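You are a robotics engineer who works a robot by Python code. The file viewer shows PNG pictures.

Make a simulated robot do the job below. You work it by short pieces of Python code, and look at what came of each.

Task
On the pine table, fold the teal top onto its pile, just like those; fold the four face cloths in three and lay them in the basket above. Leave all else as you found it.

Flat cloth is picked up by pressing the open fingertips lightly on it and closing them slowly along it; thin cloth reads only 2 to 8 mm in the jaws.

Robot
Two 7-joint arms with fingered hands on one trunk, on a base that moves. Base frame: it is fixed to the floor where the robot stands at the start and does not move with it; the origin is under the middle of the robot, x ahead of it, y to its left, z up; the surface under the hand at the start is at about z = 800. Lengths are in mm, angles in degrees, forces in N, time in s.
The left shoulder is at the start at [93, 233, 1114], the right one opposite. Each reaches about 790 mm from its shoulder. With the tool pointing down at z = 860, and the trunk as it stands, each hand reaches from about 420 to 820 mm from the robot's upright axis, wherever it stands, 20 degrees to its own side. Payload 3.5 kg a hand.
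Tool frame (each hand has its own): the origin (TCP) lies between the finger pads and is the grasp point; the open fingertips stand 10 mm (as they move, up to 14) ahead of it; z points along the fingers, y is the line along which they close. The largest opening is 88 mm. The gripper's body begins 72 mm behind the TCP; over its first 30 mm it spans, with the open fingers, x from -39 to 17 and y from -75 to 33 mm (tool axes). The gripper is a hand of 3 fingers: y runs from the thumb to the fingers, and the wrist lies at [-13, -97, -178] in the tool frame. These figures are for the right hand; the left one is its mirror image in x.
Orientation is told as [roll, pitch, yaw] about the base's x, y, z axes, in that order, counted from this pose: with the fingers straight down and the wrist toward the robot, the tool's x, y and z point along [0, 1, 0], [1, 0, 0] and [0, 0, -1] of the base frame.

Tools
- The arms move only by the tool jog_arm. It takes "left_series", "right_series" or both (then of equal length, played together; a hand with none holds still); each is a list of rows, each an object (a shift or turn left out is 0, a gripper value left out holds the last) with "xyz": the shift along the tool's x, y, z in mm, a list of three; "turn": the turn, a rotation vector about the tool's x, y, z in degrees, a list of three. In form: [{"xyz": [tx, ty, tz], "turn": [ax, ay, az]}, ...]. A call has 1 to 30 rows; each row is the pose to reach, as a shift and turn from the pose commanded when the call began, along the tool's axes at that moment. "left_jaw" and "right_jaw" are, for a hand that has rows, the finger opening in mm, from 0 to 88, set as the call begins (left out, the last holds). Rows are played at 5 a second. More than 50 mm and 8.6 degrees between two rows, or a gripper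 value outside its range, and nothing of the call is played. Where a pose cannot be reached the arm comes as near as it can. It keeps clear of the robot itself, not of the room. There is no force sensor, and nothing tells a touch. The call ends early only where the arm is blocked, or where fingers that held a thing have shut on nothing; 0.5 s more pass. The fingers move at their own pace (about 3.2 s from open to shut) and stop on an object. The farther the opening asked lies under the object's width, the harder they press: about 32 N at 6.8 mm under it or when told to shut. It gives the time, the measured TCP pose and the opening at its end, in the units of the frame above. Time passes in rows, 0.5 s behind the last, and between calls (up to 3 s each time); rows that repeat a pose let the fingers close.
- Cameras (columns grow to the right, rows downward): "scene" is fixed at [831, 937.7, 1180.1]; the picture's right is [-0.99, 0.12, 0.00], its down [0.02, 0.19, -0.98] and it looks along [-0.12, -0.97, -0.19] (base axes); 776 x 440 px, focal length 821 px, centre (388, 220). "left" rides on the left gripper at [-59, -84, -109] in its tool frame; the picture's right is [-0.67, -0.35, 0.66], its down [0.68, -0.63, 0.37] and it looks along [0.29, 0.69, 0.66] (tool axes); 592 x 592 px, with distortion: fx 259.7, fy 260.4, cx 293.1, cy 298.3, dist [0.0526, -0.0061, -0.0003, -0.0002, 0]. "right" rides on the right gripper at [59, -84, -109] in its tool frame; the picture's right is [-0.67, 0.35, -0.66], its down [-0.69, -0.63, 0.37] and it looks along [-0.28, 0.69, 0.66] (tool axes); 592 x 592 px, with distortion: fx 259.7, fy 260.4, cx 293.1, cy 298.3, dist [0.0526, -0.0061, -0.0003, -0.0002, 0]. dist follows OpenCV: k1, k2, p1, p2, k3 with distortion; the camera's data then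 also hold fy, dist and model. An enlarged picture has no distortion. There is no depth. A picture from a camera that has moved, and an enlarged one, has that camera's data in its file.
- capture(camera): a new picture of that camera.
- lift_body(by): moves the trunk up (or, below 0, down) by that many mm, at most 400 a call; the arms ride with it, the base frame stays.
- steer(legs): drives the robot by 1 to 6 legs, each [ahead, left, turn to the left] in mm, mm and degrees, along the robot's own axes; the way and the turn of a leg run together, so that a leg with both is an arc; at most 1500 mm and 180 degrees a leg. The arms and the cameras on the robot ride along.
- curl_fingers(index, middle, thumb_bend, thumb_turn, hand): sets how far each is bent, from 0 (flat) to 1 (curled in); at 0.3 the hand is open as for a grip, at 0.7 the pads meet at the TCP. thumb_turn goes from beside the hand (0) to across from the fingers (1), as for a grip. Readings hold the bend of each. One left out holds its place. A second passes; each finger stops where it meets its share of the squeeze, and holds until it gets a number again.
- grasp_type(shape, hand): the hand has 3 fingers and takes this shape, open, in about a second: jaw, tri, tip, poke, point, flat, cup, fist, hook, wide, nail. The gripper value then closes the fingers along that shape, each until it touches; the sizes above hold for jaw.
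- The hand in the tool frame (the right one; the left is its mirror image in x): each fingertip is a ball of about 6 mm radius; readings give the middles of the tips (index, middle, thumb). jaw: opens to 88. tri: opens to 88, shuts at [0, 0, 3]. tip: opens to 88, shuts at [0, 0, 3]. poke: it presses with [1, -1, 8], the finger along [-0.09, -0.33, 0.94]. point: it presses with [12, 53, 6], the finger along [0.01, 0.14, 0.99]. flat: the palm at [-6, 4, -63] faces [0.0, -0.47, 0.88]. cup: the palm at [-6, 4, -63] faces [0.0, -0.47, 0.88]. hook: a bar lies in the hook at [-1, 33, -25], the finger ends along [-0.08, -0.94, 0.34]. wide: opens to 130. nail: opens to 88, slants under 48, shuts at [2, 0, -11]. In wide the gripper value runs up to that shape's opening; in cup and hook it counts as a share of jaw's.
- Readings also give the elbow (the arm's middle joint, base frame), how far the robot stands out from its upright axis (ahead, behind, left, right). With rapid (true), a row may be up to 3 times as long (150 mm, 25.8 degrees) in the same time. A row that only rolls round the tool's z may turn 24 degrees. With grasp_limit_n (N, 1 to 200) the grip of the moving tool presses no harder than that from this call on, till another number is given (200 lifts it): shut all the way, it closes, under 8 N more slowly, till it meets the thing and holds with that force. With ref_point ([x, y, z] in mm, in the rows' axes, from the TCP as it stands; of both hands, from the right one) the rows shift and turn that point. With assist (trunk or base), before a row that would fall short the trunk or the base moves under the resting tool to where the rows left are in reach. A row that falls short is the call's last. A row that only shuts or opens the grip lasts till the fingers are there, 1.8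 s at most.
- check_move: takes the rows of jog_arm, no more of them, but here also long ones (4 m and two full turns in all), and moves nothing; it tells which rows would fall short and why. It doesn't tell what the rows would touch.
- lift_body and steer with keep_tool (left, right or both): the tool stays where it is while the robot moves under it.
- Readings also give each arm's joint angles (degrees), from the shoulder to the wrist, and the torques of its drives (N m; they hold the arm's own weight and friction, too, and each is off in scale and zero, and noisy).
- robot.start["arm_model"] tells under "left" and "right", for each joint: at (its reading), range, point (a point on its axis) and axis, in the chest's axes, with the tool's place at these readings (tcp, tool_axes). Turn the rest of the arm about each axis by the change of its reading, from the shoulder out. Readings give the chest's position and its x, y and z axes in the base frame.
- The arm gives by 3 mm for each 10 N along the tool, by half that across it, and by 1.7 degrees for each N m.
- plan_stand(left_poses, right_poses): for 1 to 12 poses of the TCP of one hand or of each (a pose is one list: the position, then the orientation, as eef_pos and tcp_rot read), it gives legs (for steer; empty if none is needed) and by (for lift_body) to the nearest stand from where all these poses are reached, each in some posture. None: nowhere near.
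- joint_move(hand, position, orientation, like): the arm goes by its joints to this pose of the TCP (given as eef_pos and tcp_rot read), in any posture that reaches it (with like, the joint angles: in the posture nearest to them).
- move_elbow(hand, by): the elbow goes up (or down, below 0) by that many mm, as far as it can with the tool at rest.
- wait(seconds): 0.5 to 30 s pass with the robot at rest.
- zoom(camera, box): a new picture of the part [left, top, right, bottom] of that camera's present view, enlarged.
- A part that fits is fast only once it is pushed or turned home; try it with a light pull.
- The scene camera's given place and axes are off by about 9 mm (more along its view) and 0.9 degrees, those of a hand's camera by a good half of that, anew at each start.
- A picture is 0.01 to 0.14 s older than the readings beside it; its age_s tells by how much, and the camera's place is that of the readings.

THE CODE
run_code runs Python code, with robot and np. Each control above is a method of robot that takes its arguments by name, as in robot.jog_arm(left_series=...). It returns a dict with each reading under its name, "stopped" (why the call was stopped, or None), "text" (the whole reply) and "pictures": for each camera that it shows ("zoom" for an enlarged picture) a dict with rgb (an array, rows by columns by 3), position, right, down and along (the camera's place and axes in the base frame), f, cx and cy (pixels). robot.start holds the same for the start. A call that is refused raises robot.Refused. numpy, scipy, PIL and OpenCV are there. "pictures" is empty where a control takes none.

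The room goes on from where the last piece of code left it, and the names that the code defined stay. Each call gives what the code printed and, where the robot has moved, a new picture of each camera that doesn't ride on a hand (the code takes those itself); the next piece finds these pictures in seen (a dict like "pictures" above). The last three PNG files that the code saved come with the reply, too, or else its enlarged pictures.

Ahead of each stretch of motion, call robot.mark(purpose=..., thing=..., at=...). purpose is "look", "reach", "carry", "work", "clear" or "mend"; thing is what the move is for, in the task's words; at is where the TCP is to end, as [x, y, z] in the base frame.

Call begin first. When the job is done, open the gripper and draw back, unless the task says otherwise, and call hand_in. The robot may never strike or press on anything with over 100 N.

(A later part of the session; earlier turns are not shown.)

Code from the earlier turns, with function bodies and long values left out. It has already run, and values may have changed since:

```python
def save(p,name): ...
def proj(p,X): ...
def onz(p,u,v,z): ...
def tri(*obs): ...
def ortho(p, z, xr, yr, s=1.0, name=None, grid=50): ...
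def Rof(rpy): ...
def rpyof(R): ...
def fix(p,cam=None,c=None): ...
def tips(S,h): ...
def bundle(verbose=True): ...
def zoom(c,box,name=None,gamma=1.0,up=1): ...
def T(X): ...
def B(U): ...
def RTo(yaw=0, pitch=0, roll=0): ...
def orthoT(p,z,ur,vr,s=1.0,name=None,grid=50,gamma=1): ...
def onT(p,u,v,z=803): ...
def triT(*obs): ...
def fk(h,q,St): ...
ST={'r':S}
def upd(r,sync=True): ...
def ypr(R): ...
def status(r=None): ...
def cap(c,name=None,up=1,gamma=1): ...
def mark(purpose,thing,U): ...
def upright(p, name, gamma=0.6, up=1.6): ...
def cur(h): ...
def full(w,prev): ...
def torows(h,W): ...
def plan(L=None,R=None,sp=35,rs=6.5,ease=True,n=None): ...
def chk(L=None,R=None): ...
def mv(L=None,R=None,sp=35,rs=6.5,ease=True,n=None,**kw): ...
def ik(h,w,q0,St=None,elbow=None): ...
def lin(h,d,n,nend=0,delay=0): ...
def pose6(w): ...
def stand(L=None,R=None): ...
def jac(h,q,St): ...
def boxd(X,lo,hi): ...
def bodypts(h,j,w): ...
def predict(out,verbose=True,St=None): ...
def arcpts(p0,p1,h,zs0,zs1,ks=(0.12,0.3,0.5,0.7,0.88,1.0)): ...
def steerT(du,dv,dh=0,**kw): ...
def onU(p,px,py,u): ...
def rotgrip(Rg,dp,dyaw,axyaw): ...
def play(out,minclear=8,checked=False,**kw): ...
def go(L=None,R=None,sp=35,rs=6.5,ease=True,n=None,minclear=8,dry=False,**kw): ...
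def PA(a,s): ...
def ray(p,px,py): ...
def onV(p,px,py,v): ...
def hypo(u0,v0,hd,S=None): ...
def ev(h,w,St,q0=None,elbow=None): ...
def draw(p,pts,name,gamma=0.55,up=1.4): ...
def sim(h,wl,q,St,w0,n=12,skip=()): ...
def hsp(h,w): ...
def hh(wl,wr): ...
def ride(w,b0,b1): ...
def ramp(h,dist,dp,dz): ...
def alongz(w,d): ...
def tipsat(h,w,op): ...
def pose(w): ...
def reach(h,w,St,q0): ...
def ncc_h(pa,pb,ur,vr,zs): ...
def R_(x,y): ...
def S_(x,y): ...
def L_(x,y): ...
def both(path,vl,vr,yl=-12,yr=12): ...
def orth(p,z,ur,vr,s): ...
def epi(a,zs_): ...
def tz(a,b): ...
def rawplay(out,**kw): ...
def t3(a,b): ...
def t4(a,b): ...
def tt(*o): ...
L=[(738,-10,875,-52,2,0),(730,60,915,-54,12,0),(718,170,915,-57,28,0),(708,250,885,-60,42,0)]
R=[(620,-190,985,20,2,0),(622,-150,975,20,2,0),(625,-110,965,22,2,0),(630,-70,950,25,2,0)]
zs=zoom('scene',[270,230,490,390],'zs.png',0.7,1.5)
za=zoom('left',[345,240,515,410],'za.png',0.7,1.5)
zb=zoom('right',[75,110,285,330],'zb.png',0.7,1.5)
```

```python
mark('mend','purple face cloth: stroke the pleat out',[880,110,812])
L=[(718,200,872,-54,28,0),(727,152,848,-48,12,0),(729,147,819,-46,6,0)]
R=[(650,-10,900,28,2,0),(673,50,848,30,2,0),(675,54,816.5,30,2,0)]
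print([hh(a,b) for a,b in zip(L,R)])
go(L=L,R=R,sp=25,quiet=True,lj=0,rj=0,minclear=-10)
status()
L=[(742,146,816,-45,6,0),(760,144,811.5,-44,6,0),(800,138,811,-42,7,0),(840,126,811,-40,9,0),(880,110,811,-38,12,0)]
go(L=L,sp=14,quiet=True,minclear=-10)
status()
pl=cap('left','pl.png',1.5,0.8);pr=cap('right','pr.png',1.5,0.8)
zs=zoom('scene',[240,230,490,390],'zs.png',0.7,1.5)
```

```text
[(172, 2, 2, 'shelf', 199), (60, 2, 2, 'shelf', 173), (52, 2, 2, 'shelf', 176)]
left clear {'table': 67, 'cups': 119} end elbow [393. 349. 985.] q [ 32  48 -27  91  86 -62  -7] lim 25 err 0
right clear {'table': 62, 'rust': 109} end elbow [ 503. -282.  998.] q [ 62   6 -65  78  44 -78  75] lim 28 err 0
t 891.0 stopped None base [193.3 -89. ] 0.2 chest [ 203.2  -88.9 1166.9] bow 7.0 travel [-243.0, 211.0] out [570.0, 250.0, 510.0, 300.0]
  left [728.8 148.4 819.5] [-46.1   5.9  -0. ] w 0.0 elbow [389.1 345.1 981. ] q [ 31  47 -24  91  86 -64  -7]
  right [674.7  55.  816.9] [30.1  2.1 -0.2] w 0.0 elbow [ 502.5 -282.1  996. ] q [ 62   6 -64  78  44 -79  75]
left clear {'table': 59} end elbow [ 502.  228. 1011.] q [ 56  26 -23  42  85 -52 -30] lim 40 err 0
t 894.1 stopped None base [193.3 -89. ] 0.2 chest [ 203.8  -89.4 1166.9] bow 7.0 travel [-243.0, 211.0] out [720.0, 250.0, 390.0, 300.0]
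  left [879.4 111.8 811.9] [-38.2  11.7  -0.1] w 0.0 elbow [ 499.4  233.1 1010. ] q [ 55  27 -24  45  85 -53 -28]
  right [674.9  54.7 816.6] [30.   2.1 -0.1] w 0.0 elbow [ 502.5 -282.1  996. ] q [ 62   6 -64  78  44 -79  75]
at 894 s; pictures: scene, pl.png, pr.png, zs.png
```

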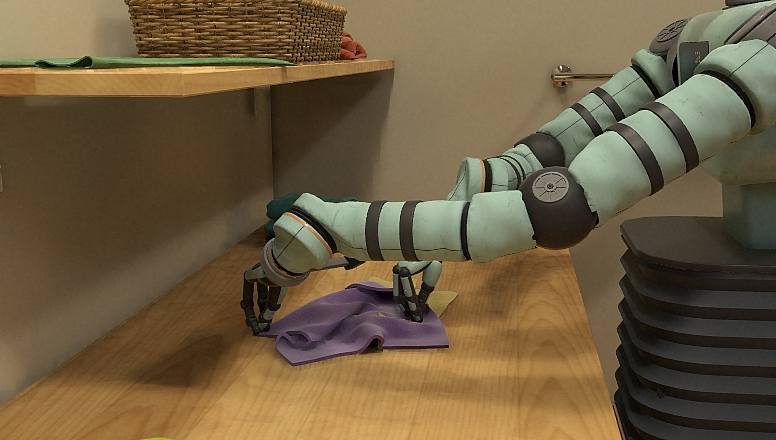

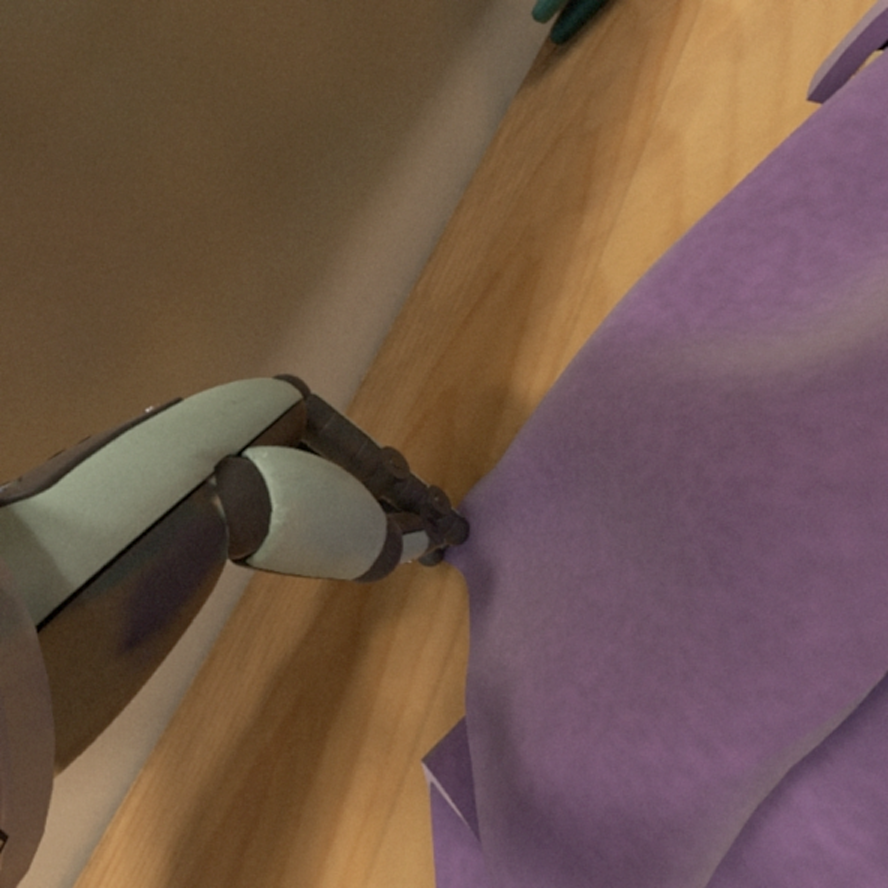

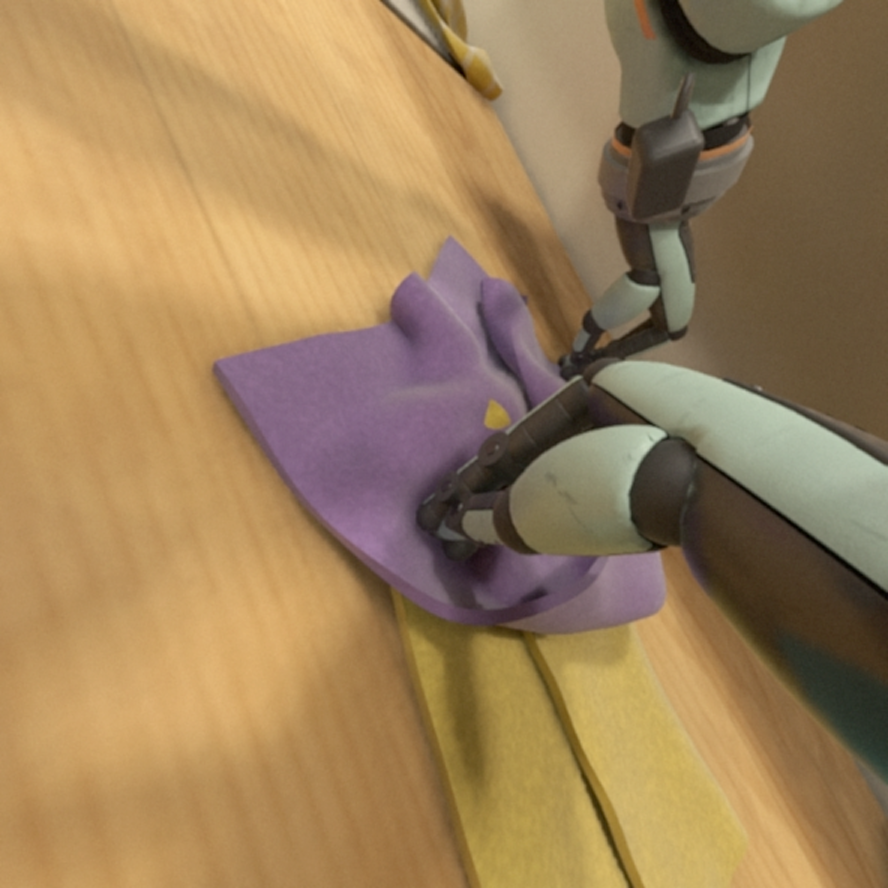

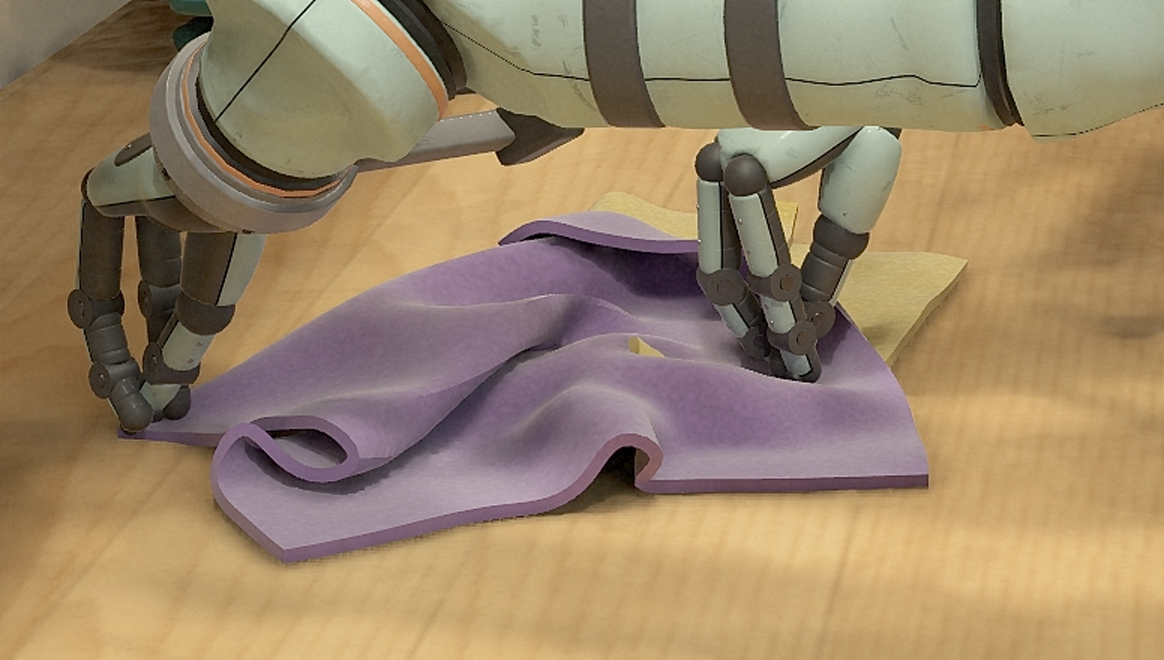

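```python
zb=zoom('right',[285,235,375,325],'zb.png',0.8,1.5)
zs=zoom('scene',[345,285,415,335],'zs.png',0.7,1.5)
```

```text
at 894 s; pictures: zb.png, zs.png
```

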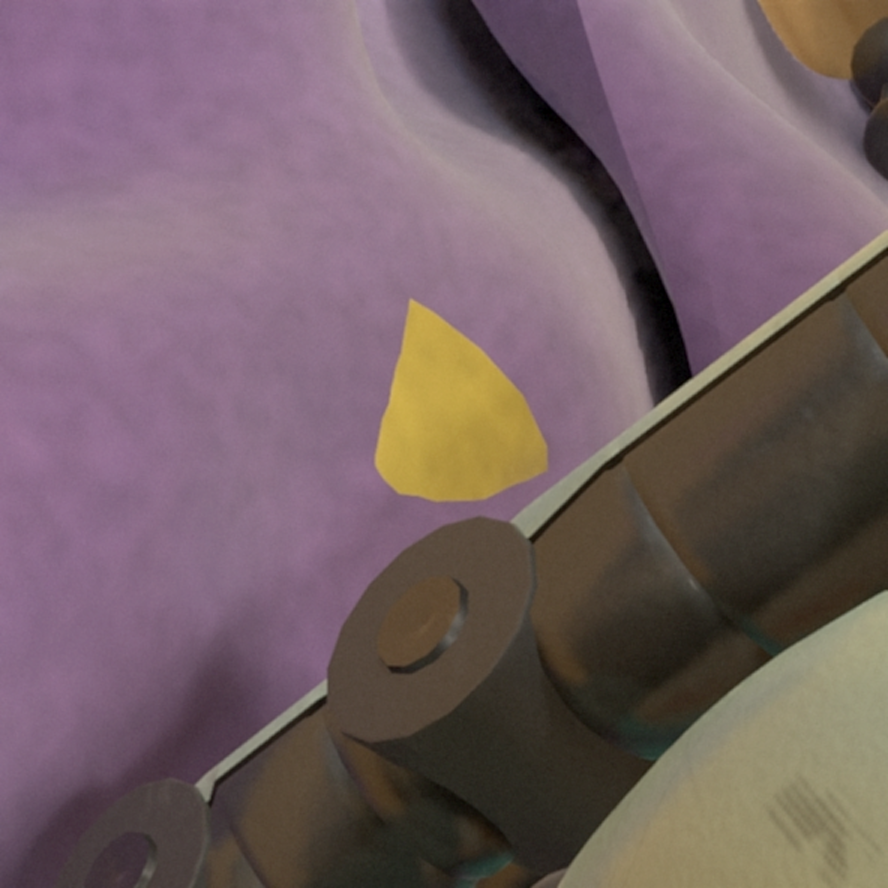

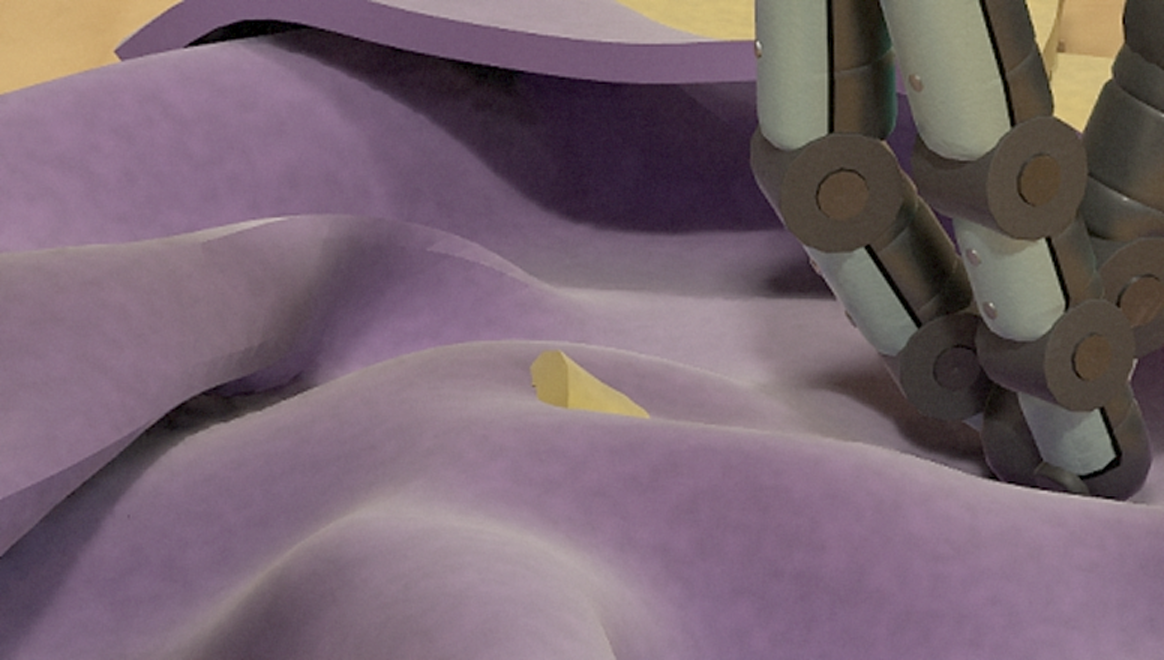

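```python
print('tip',tt((zb,411,300),(zs,560,354)),tt((zb,411,300),(zs,568,362)))
print('baseL',tt((zb,378,462),(zs,650,418)))
print('baseR',[np.round(onT(zb,547/1.5,460/1.5,z),1) for z in (815,820,825)])
print('P3',np.round(onT(pr,214/1.5,365/1.5,804.3)),'P4',np.round(onT(pr,450/1.5,237/1.5,804.3)))
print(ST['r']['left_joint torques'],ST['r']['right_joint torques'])
import linecache
src=[ ''.join(v[2]) for k,v in linecache.cache.items() if k.startswith('code') and len(v)>2]
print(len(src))
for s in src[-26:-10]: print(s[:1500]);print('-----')
```

```text
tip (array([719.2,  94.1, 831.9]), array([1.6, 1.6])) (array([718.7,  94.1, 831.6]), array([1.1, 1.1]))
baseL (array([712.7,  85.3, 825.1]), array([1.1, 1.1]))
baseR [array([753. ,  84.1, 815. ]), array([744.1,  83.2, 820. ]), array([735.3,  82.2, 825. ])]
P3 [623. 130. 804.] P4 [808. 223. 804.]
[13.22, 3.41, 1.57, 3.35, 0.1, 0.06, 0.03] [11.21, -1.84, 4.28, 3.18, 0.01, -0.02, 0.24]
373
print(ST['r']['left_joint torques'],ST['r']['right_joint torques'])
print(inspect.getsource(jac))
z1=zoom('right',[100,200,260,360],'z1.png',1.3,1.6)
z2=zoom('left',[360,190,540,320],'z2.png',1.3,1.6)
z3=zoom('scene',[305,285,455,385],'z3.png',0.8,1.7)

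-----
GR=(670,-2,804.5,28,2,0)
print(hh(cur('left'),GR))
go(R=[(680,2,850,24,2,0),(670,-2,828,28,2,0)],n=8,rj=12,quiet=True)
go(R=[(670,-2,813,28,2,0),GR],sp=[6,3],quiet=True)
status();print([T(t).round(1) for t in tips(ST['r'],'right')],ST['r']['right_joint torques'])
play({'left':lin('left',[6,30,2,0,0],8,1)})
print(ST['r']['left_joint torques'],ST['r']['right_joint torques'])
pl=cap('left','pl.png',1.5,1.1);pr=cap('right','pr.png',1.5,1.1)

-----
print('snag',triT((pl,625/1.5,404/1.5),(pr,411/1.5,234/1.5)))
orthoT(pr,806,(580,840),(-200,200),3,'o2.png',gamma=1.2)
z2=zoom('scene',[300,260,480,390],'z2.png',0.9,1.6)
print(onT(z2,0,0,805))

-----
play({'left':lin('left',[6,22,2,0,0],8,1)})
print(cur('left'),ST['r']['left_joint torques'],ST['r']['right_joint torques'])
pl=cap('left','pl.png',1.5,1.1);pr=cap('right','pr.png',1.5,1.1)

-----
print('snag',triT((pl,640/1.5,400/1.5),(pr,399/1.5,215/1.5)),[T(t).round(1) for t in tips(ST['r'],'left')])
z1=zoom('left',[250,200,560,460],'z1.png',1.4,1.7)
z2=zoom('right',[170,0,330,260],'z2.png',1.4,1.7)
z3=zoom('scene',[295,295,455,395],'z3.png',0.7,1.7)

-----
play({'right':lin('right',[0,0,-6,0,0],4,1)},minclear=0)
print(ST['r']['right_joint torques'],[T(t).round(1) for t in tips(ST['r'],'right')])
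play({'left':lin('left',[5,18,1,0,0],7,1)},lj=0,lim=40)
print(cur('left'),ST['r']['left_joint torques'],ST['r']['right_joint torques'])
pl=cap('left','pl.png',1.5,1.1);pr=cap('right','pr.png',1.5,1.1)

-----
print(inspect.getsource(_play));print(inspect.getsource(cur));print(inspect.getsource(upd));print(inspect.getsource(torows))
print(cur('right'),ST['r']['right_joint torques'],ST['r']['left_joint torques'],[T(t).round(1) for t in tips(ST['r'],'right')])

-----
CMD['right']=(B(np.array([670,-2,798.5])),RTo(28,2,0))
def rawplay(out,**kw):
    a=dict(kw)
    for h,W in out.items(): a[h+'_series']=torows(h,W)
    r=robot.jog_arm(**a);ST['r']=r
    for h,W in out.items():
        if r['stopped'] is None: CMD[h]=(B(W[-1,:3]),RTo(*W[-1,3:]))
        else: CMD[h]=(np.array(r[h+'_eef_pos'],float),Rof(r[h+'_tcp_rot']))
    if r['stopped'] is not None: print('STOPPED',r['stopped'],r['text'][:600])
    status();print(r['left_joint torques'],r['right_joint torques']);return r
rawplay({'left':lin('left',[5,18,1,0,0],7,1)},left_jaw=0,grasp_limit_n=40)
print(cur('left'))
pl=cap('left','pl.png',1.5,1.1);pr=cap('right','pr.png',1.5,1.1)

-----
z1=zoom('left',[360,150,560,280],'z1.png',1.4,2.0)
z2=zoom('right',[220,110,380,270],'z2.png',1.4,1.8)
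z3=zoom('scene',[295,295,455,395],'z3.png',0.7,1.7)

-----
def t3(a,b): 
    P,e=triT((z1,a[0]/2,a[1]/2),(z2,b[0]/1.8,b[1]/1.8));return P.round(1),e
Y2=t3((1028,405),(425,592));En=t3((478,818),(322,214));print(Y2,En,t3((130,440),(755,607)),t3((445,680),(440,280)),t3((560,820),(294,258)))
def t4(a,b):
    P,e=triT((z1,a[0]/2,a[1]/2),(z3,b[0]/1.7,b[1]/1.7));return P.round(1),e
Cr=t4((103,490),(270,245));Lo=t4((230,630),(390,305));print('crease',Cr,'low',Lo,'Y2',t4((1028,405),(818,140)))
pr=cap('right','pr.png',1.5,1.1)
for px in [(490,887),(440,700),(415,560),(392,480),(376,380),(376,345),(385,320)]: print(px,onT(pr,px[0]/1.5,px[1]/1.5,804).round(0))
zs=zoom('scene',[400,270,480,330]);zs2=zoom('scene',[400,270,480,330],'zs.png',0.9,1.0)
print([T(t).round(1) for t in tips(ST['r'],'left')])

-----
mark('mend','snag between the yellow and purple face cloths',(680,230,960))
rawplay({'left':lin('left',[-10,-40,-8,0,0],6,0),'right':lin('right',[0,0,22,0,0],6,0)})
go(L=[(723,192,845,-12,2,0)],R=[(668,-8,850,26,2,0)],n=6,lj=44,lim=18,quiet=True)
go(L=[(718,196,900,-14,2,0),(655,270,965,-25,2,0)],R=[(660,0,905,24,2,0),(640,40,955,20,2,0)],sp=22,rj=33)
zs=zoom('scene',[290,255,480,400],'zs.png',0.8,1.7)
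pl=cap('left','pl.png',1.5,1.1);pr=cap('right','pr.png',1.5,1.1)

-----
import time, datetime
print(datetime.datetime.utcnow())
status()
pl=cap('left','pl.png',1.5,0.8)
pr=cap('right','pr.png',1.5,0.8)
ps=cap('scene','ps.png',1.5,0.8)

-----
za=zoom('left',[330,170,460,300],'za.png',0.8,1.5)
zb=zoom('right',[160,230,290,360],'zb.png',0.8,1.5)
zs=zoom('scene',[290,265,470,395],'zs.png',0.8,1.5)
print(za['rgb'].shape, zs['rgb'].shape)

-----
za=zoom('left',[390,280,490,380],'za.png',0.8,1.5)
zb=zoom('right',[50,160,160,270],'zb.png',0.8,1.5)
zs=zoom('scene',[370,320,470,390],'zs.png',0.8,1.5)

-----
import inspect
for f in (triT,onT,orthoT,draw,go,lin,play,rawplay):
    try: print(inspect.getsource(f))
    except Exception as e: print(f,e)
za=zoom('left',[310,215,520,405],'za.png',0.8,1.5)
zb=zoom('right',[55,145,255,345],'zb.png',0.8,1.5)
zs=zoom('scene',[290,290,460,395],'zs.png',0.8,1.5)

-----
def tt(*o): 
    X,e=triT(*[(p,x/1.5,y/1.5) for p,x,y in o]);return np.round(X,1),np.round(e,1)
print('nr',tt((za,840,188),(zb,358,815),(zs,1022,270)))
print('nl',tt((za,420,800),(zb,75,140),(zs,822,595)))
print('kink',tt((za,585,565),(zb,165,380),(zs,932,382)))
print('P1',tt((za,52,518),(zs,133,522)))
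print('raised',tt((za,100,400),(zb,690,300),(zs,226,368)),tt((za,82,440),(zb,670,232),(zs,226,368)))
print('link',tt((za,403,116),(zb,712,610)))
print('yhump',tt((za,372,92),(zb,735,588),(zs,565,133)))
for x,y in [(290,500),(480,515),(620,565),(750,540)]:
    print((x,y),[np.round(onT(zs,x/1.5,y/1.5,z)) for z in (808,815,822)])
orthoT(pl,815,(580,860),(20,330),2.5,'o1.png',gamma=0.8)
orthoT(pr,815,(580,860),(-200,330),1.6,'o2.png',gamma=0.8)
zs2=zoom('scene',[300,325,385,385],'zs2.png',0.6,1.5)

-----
at 894 s; pictures: none, as the robot has not moved
```

```python
mark('mend','snag between the yellow and purple face cloths',[722,140,865])
L=[(875,112,840,-40,12,0),(810,128,868,-48,8,0),(735,150,868,-55,4,0)]
R=[(674,52,845,30,2,0),(660,-10,875,40,2,0),(648,-72,862,52,2,0)]
print([hh(a,b) for a,b in zip(L,R)])
go(L=L,R=R,sp=25,quiet=True,lj=0,rj=38,minclear=-10)
status()
pl=cap('left','pl.png',1.5,0.8);pr=cap('right','pr.png',1.5,0.8)
zs=zoom('scene',[260,240,490,390],'zs.png',0.7,1.5)
```

```text
[(66, 17, 3, 'shelf', 104), (131, 17, 3, 'shelf', 89), (176, 2, 2, 'shelf', 123)]
left clear {'shelf': 86, 'table': 80} end elbow [ 416.  348. 1005.] q [ 38  49 -23  89  98 -76 -11] lim 44 err 0
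right clear {'table': 81, 'rust': 101} end elbow [ 496. -430. 1014.] q [ 56  34 -59 107  64 -72  46] lim 29 err 0
t 896.4 stopped None base [193.3 -89. ] 0.2 chest [ 204.1  -89.4 1166.8] bow 7.0 travel [-243.0, 211.0] out [580.0, 250.0, 520.0, 410.0]
  left [734.  150.8 867.1] [-55.1   4.   -0.2] w 0.0 elbow [ 413.5  350.7 1008. ] q [ 38  50 -23  90  99 -75 -11]
  right [647.6 -71.5 862. ] [52.2  2.2 -0. ] w 37.7 elbow [ 496.6 -431.9 1015. ] q [ 56  34 -59 108  64 -73  47]
at 896 s; pictures: scene, pl.png, pr.png, zs.png
```

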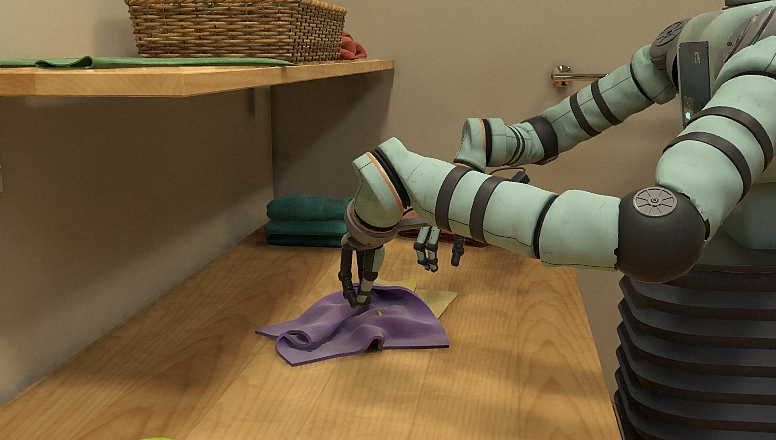

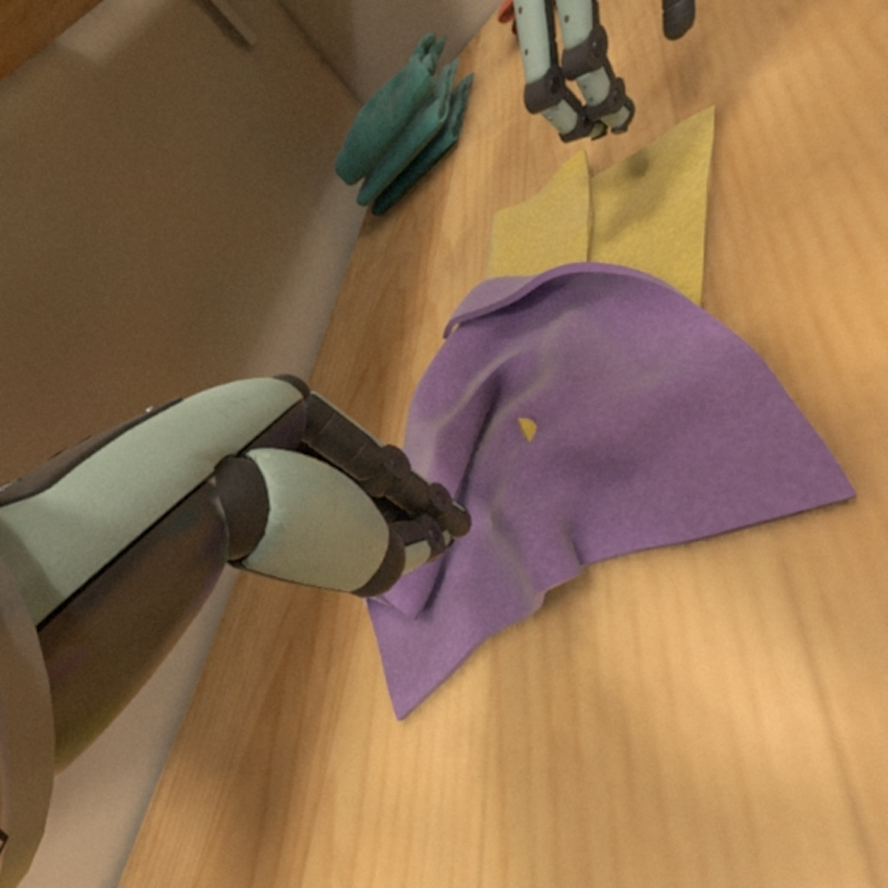

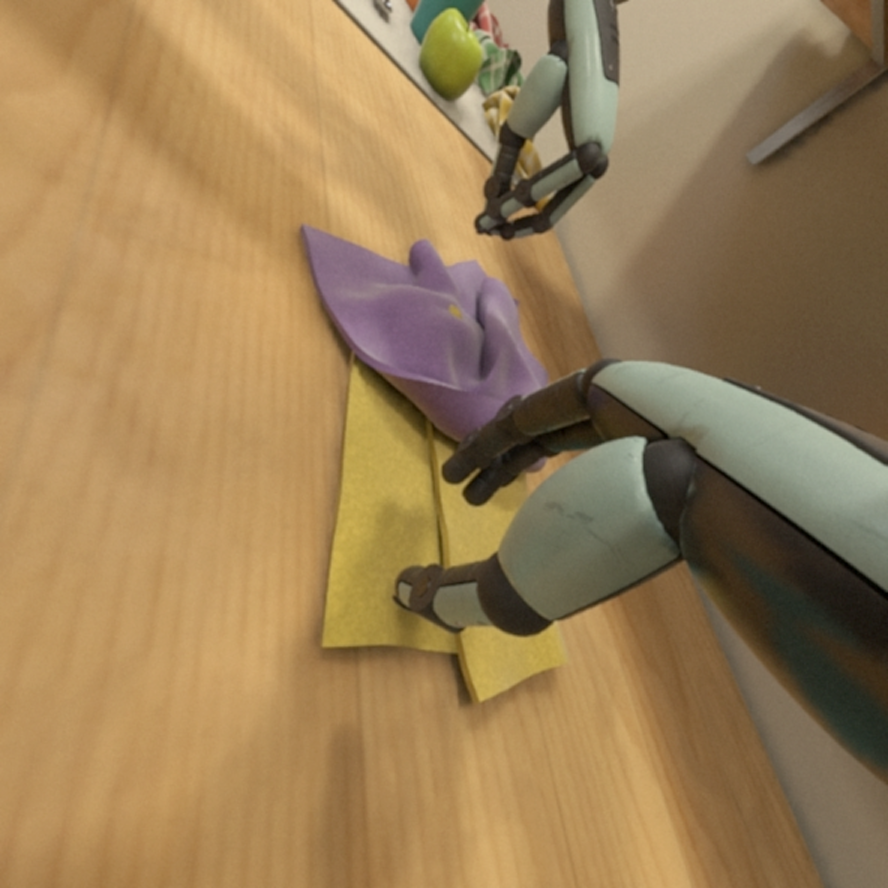

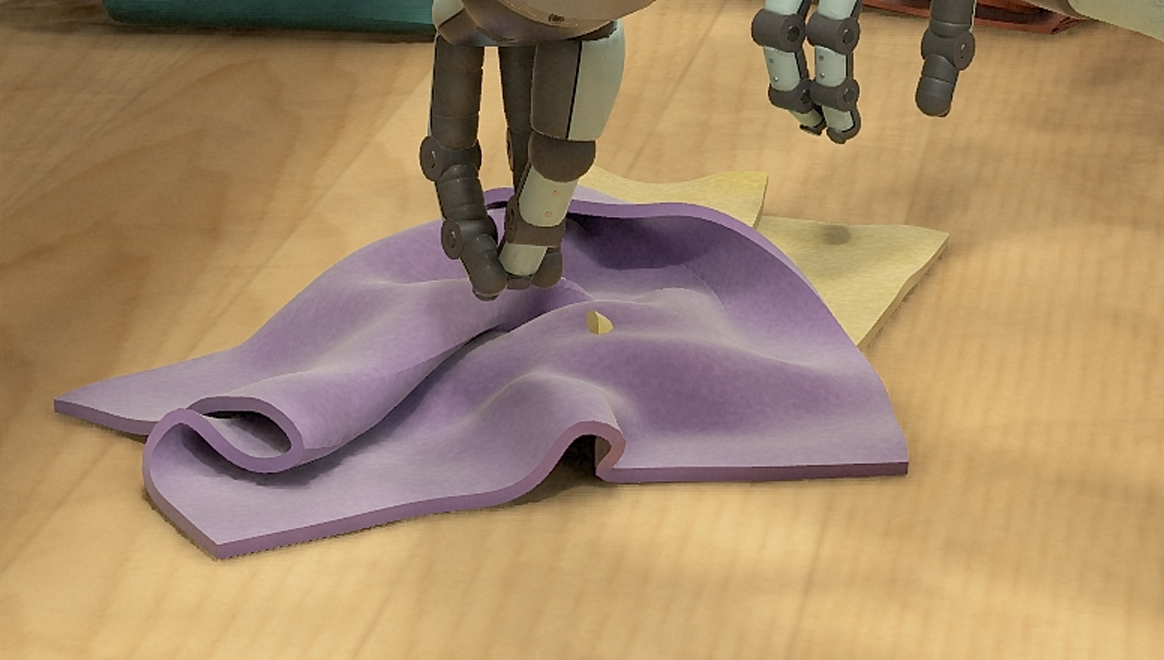

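```python
print('tip',tt((pl,532,441),(zs,594,312),(pr,451,305)))
print('Y4',tt((pl,714,106),(pr,323,647),(zs,947,234)))
print('Y1',tt((pl,584,150),(pr,481,701),(zs,766,173)))
print('P3',tt((pl,855,495),(pr,302,226),(zs,906,462)),'P4',tt((pl,400,717),(zs,217,545)))
print('omega',tt((pl,580,570),(zs,600,478)),tt((pl,543,600),(zs,590,422),(pr,422,241)))
for px in [(345,480),(352,365),(390,646),(457,653)]: print(px,np.round(onT(pr,px[0]/1.5,px[1]/1.5,804.3)))
za=zoom('left',[305,240,405,340],'za.png',0.8,1.5)
orthoT(pl,812,(580,900),(-140,260),2.2,'o1.png',gamma=0.8)
```

```text
tip (array([718.5,  97.3, 831.7]), array([3.2, 4.2, 1.7]))
Y4 (array([ 625.4, -105.1,  804.7]), array([1.6, 1.4, 0.3]))
Y1 (array([ 694.8, -138. ,  815.4]), array([1.8, 2.3, 0.5]))
P3 (array([622. , 130. , 804.3]), array([1.5, 1.2, 0.8])) P4 (array([805.1, 223.2, 804.6]), array([0., 0.]))
omega (array([708.7, 152.5, 803.1]), array([0.9, 0.9])) (array([712. , 166.2, 823. ]), array([3. , 2.8, 3.1]))
(345, 480) [641. -35. 804.]
(352, 365) [650.  37. 804.]
(390, 646) [ 658. -110.  804.]
(457, 653) [ 698. -119.  804.]
at 896 s; pictures: za.png, o1.png
```

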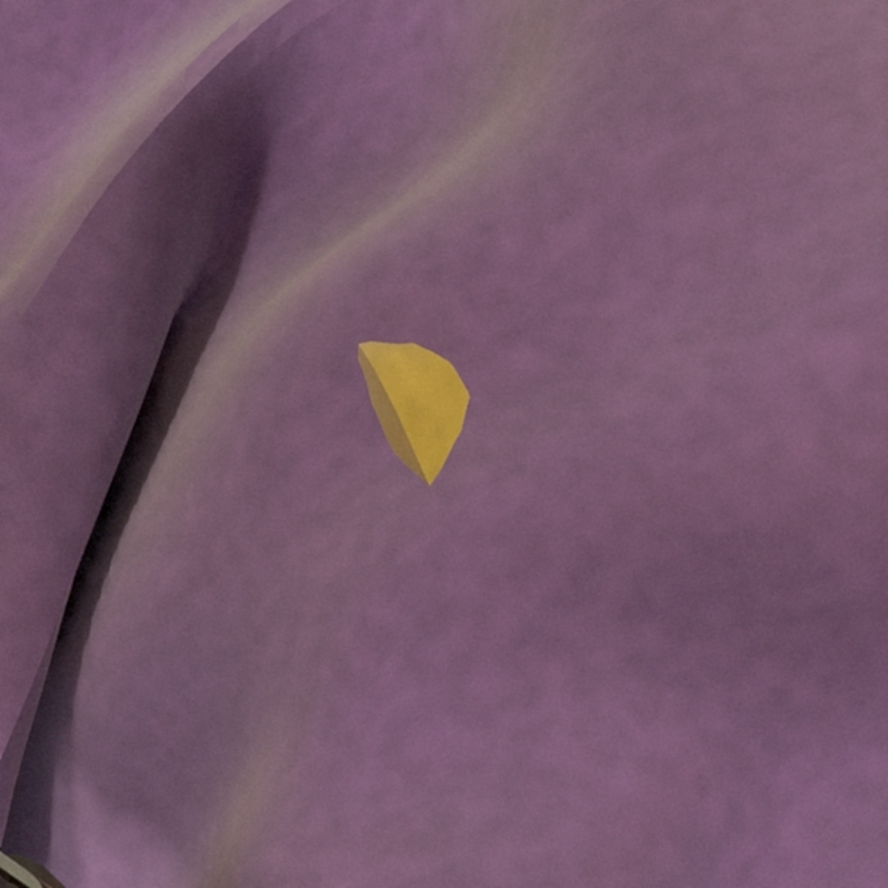

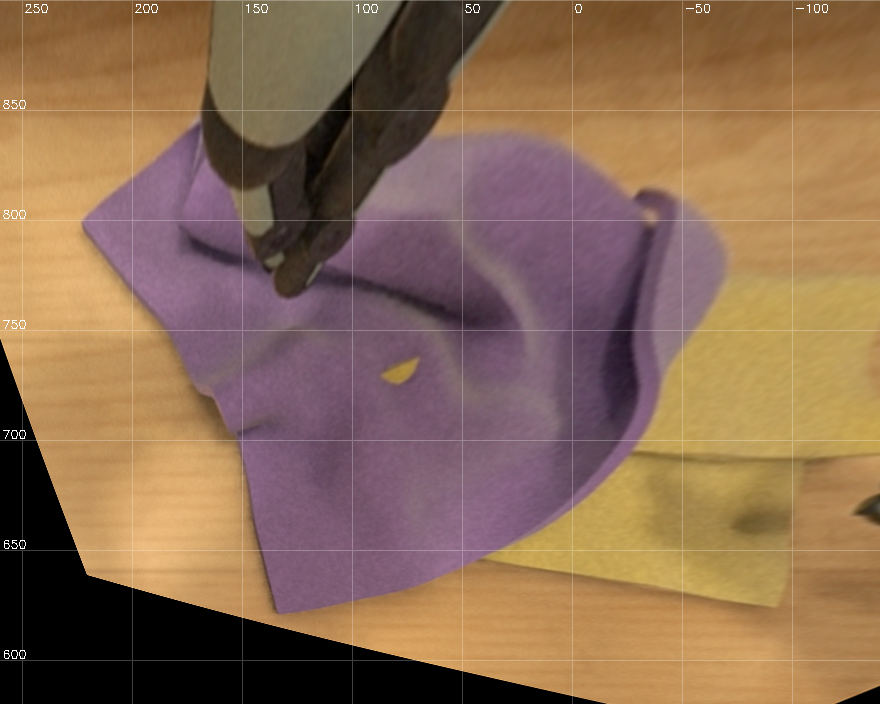

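```python
mark('mend','snag: pin purple, pinch yellow',[651,-78,810])
L=[(735,147,835,-55,4,0),(735,146,809,-55,4,0)]
R=[(651,-77,830,63,2,0),(651.5,-78,810.3,66,2,0)]
go(L=L,R=R,sp=12,quiet=True,lj=0,rj=33,minclear=-10)
play({'right':lin('right',[0,0,-1],6,2)},rj=0,lim=25,minclear=-10,quiet=True)
status();print(ST['r']['left_joint torques'],ST['r']['right_joint torques'])
mark('mend','snag: draw yellow straight',[632,-122,820])
go(R=[(647,-88,818,66,12,0),(640,-103,820,66,28,0),(634,-116,820,66,36,0)],sp=8,rs=5,quiet=True,minclear=-10)
status();print(ST['r']['left_joint torques'],ST['r']['right_joint torques'])
pl=cap('left','pl.png',1.5,0.8);pr=cap('right','pr.png',1.5,0.8)
zs=zoom('scene',[290,260,490,380],'zs.png',0.7,1.5)
```

```text
left clear {'table': 56} end elbow [409. 331. 980.] q [ 35  44 -25  83  94 -70 -19] lim 55 err 0
right clear {'table': 56, 'rust': 95} end elbow [ 490. -432. 1006.] q [ 55  34 -62  97  72 -58  18] lim 39 err 0
t 901.7 stopped None base [193.3 -89. ] 0.2 chest [ 201.5  -90.  1166.9] bow 6.9 travel [-243.0, 211.0] out [570.0, 250.0, 500.0, 410.0]
  left [734.5 146.  812.4] [-55.1   4.2  -0. ] w 0.0 elbow [408.1 332.6 983. ] q [ 35  44 -25  84  94 -70 -19]
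  right [650.6 -77.1 813.2] [66.1  2.   0. ] w 0.0 elbow [ 490.8 -433.5 1007. ] q [ 55  34 -62  97  71 -59  19]
[7.87, 5.21, 2.3, 1.45, -0.09, -0.58, 0.03] [8.6, 3.04, 2.46, 0.17, -0.24, -0.69, 0.12]
right clear {'rail': 104, 'table': 36, 'rust': 56} end elbow [ 403. -510.  978.] q [ 35  46 -57 102 104 -12 -51] lim 41 err 0
t 904.6 stopped None base [193.3 -89. ] 0.2 chest [ 202.6  -90.4 1167.2] bow 6.9 travel [-243.0, 211.0] out [570.0, 250.0, 500.0, 500.0]
  left [734.8 145.8 812.2] [-55.1   4.1  -0.1] w 0.0 elbow [408.1 332.6 983. ] q [ 35  44 -25  84  94 -70 -19]
  right [ 633.6 -115.4  820. ] [66.3 35.8 -0.3] w 0.0 elbow [ 445.5 -518.3 1027. ] q [ 49  52 -76 104  68   4 -15]
[8.24, 5.09, 2.49, 1.8, -0.16, -0.39, -0.02] [9.42, 3.74, 5.02, 3.03, 0.24, 0.17, 0.22]
at 906 s; pictures: scene, pl.png, pr.png, zs.png
```

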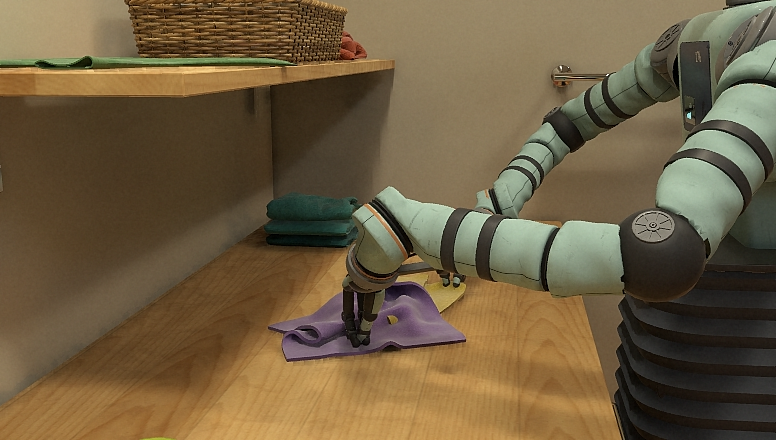

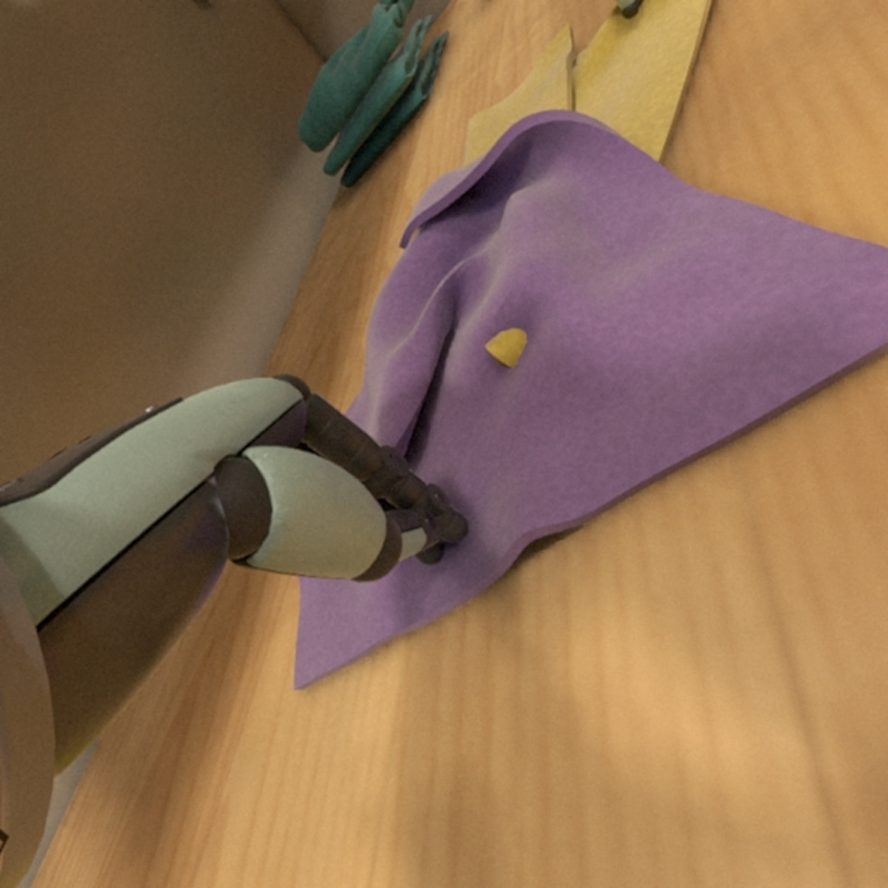

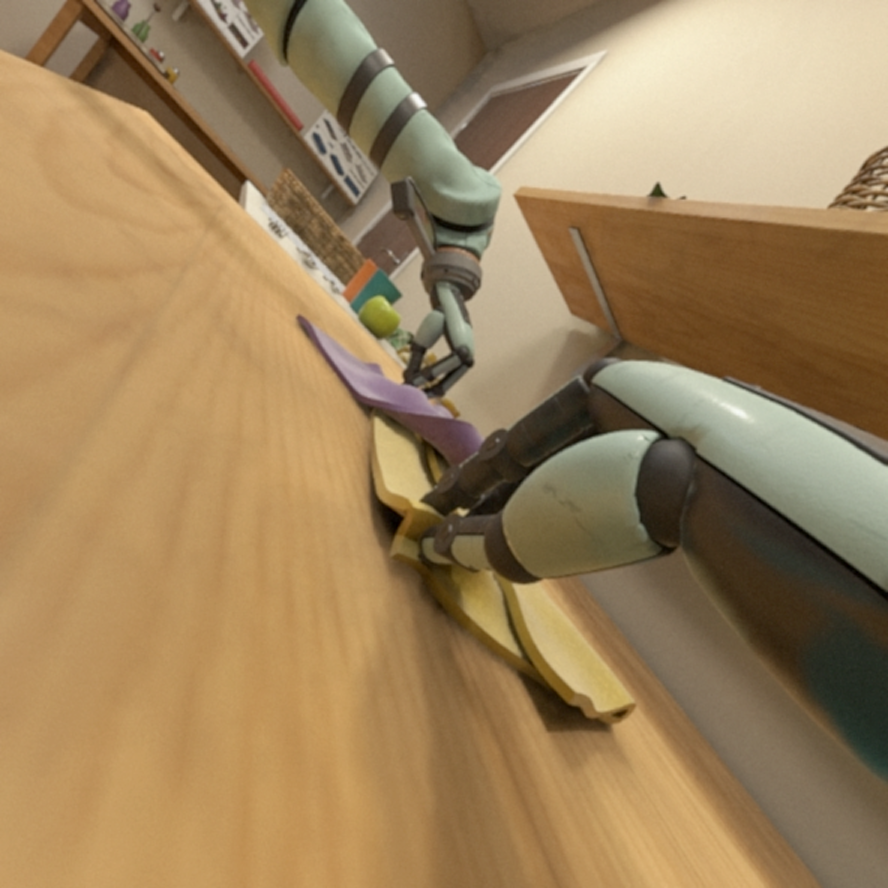

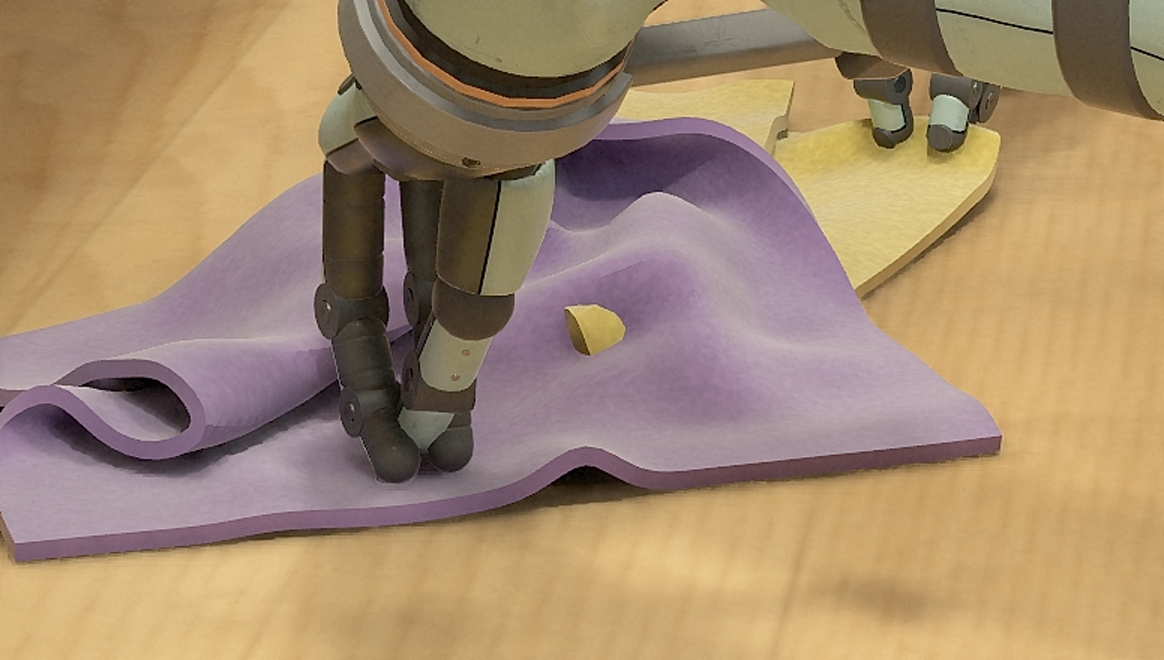

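```python
za=zoom('left',[290,180,390,280],'za.png',0.8,1.5)
zs=zoom('scene',[365,295,425,335],'zs.png',0.7,1.5)
```

```text
at 909 s; pictures: za.png, zs.png
```

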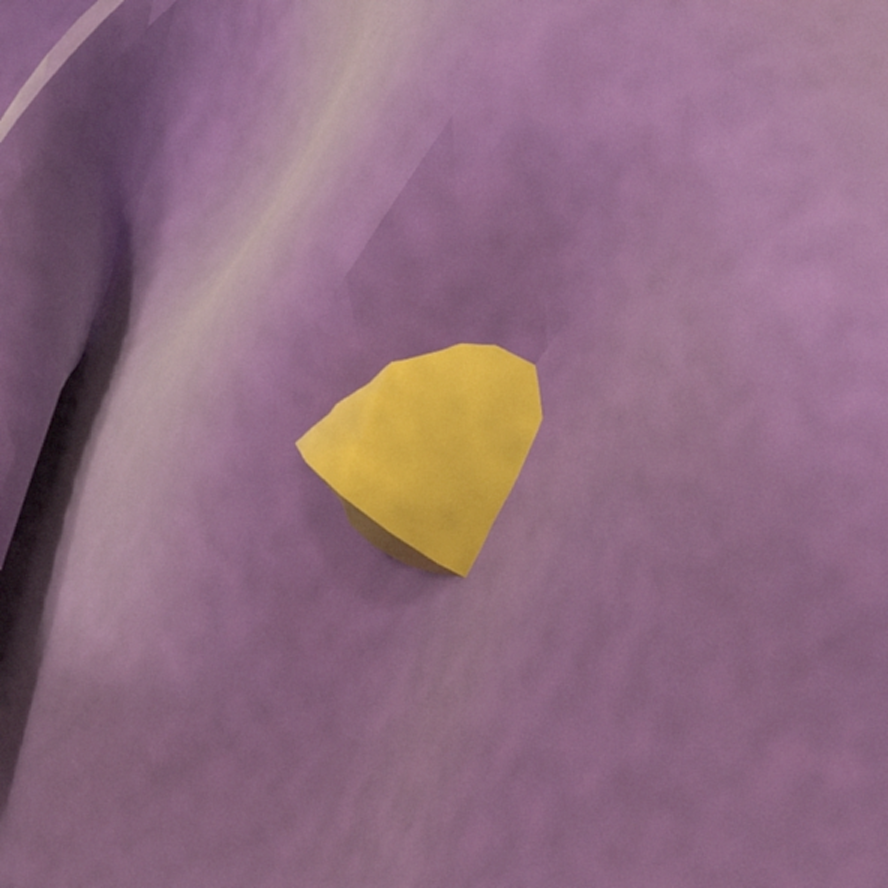

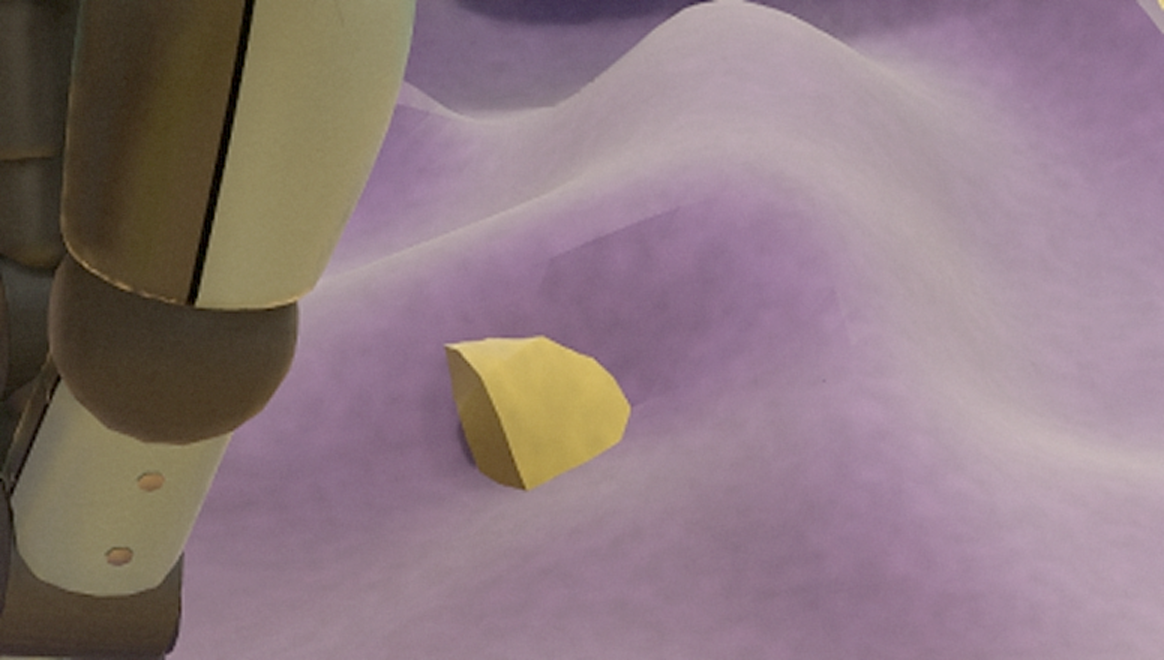

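```python
A=tt((za,297,443),(zs,445,347));Bq=tt((za,465,576),(zs,525,490));C=tt((za,541,418),(zs,631,408));D=tt((za,392,362),(zs,543,337))
print(A,Bq,C,D)
zs3=zoom('scene',[260,260,490,380],'zs3.png',0.7,1.5)
for px in [(297,688),(420,622),(500,572),(590,517),(740,430),(885,343)]: print(px,np.round(onT(pl,px[0]/1.5,px[1]/1.5,803),1))
for px in [(885,245),(780,215),(690,185),(660,160)]: print('near',px,np.round(onT(pl,px[0]/1.5,px[1]/1.5,806),1))
print('P3',tt((pr,300,318),(zs3,1043,437)))
orthoT(pl,810,(580,900),(-140,260),2.2,'o1.png',gamma=0.8)
```

```text
(array([712.1,  73.2, 821.5]), array([0.5, 0.5])) (array([704. ,  82.2, 812.3]), array([0.3, 0.3])) (array([695.6,  76.3, 817.5]), array([0.2, 0.2])) (array([704.3,  69.9, 821.6]), array([0.4, 0.4]))
(297, 688) [821.3 209.8 803. ]
(420, 622) [747.  178.3 803. ]
(500, 572) [711.5 160.6 803. ]
(590, 517) [679.4 144.5 803. ]
(740, 430) [639.6 125.3 803. ]
(885, 343) [612. 111. 803.]
near (885, 245) [606.3  86.3 806. ]
near (780, 215) [620.1  60.9 806. ]
near (690, 185) [638.   25.7 806. ]
near (660, 160) [645.4   0.9 806. ]
P3 (array([602.8, 102.1, 802.5]), array([1.8, 1.8]))
at 911 s; pictures: zs3.png, o1.png
```

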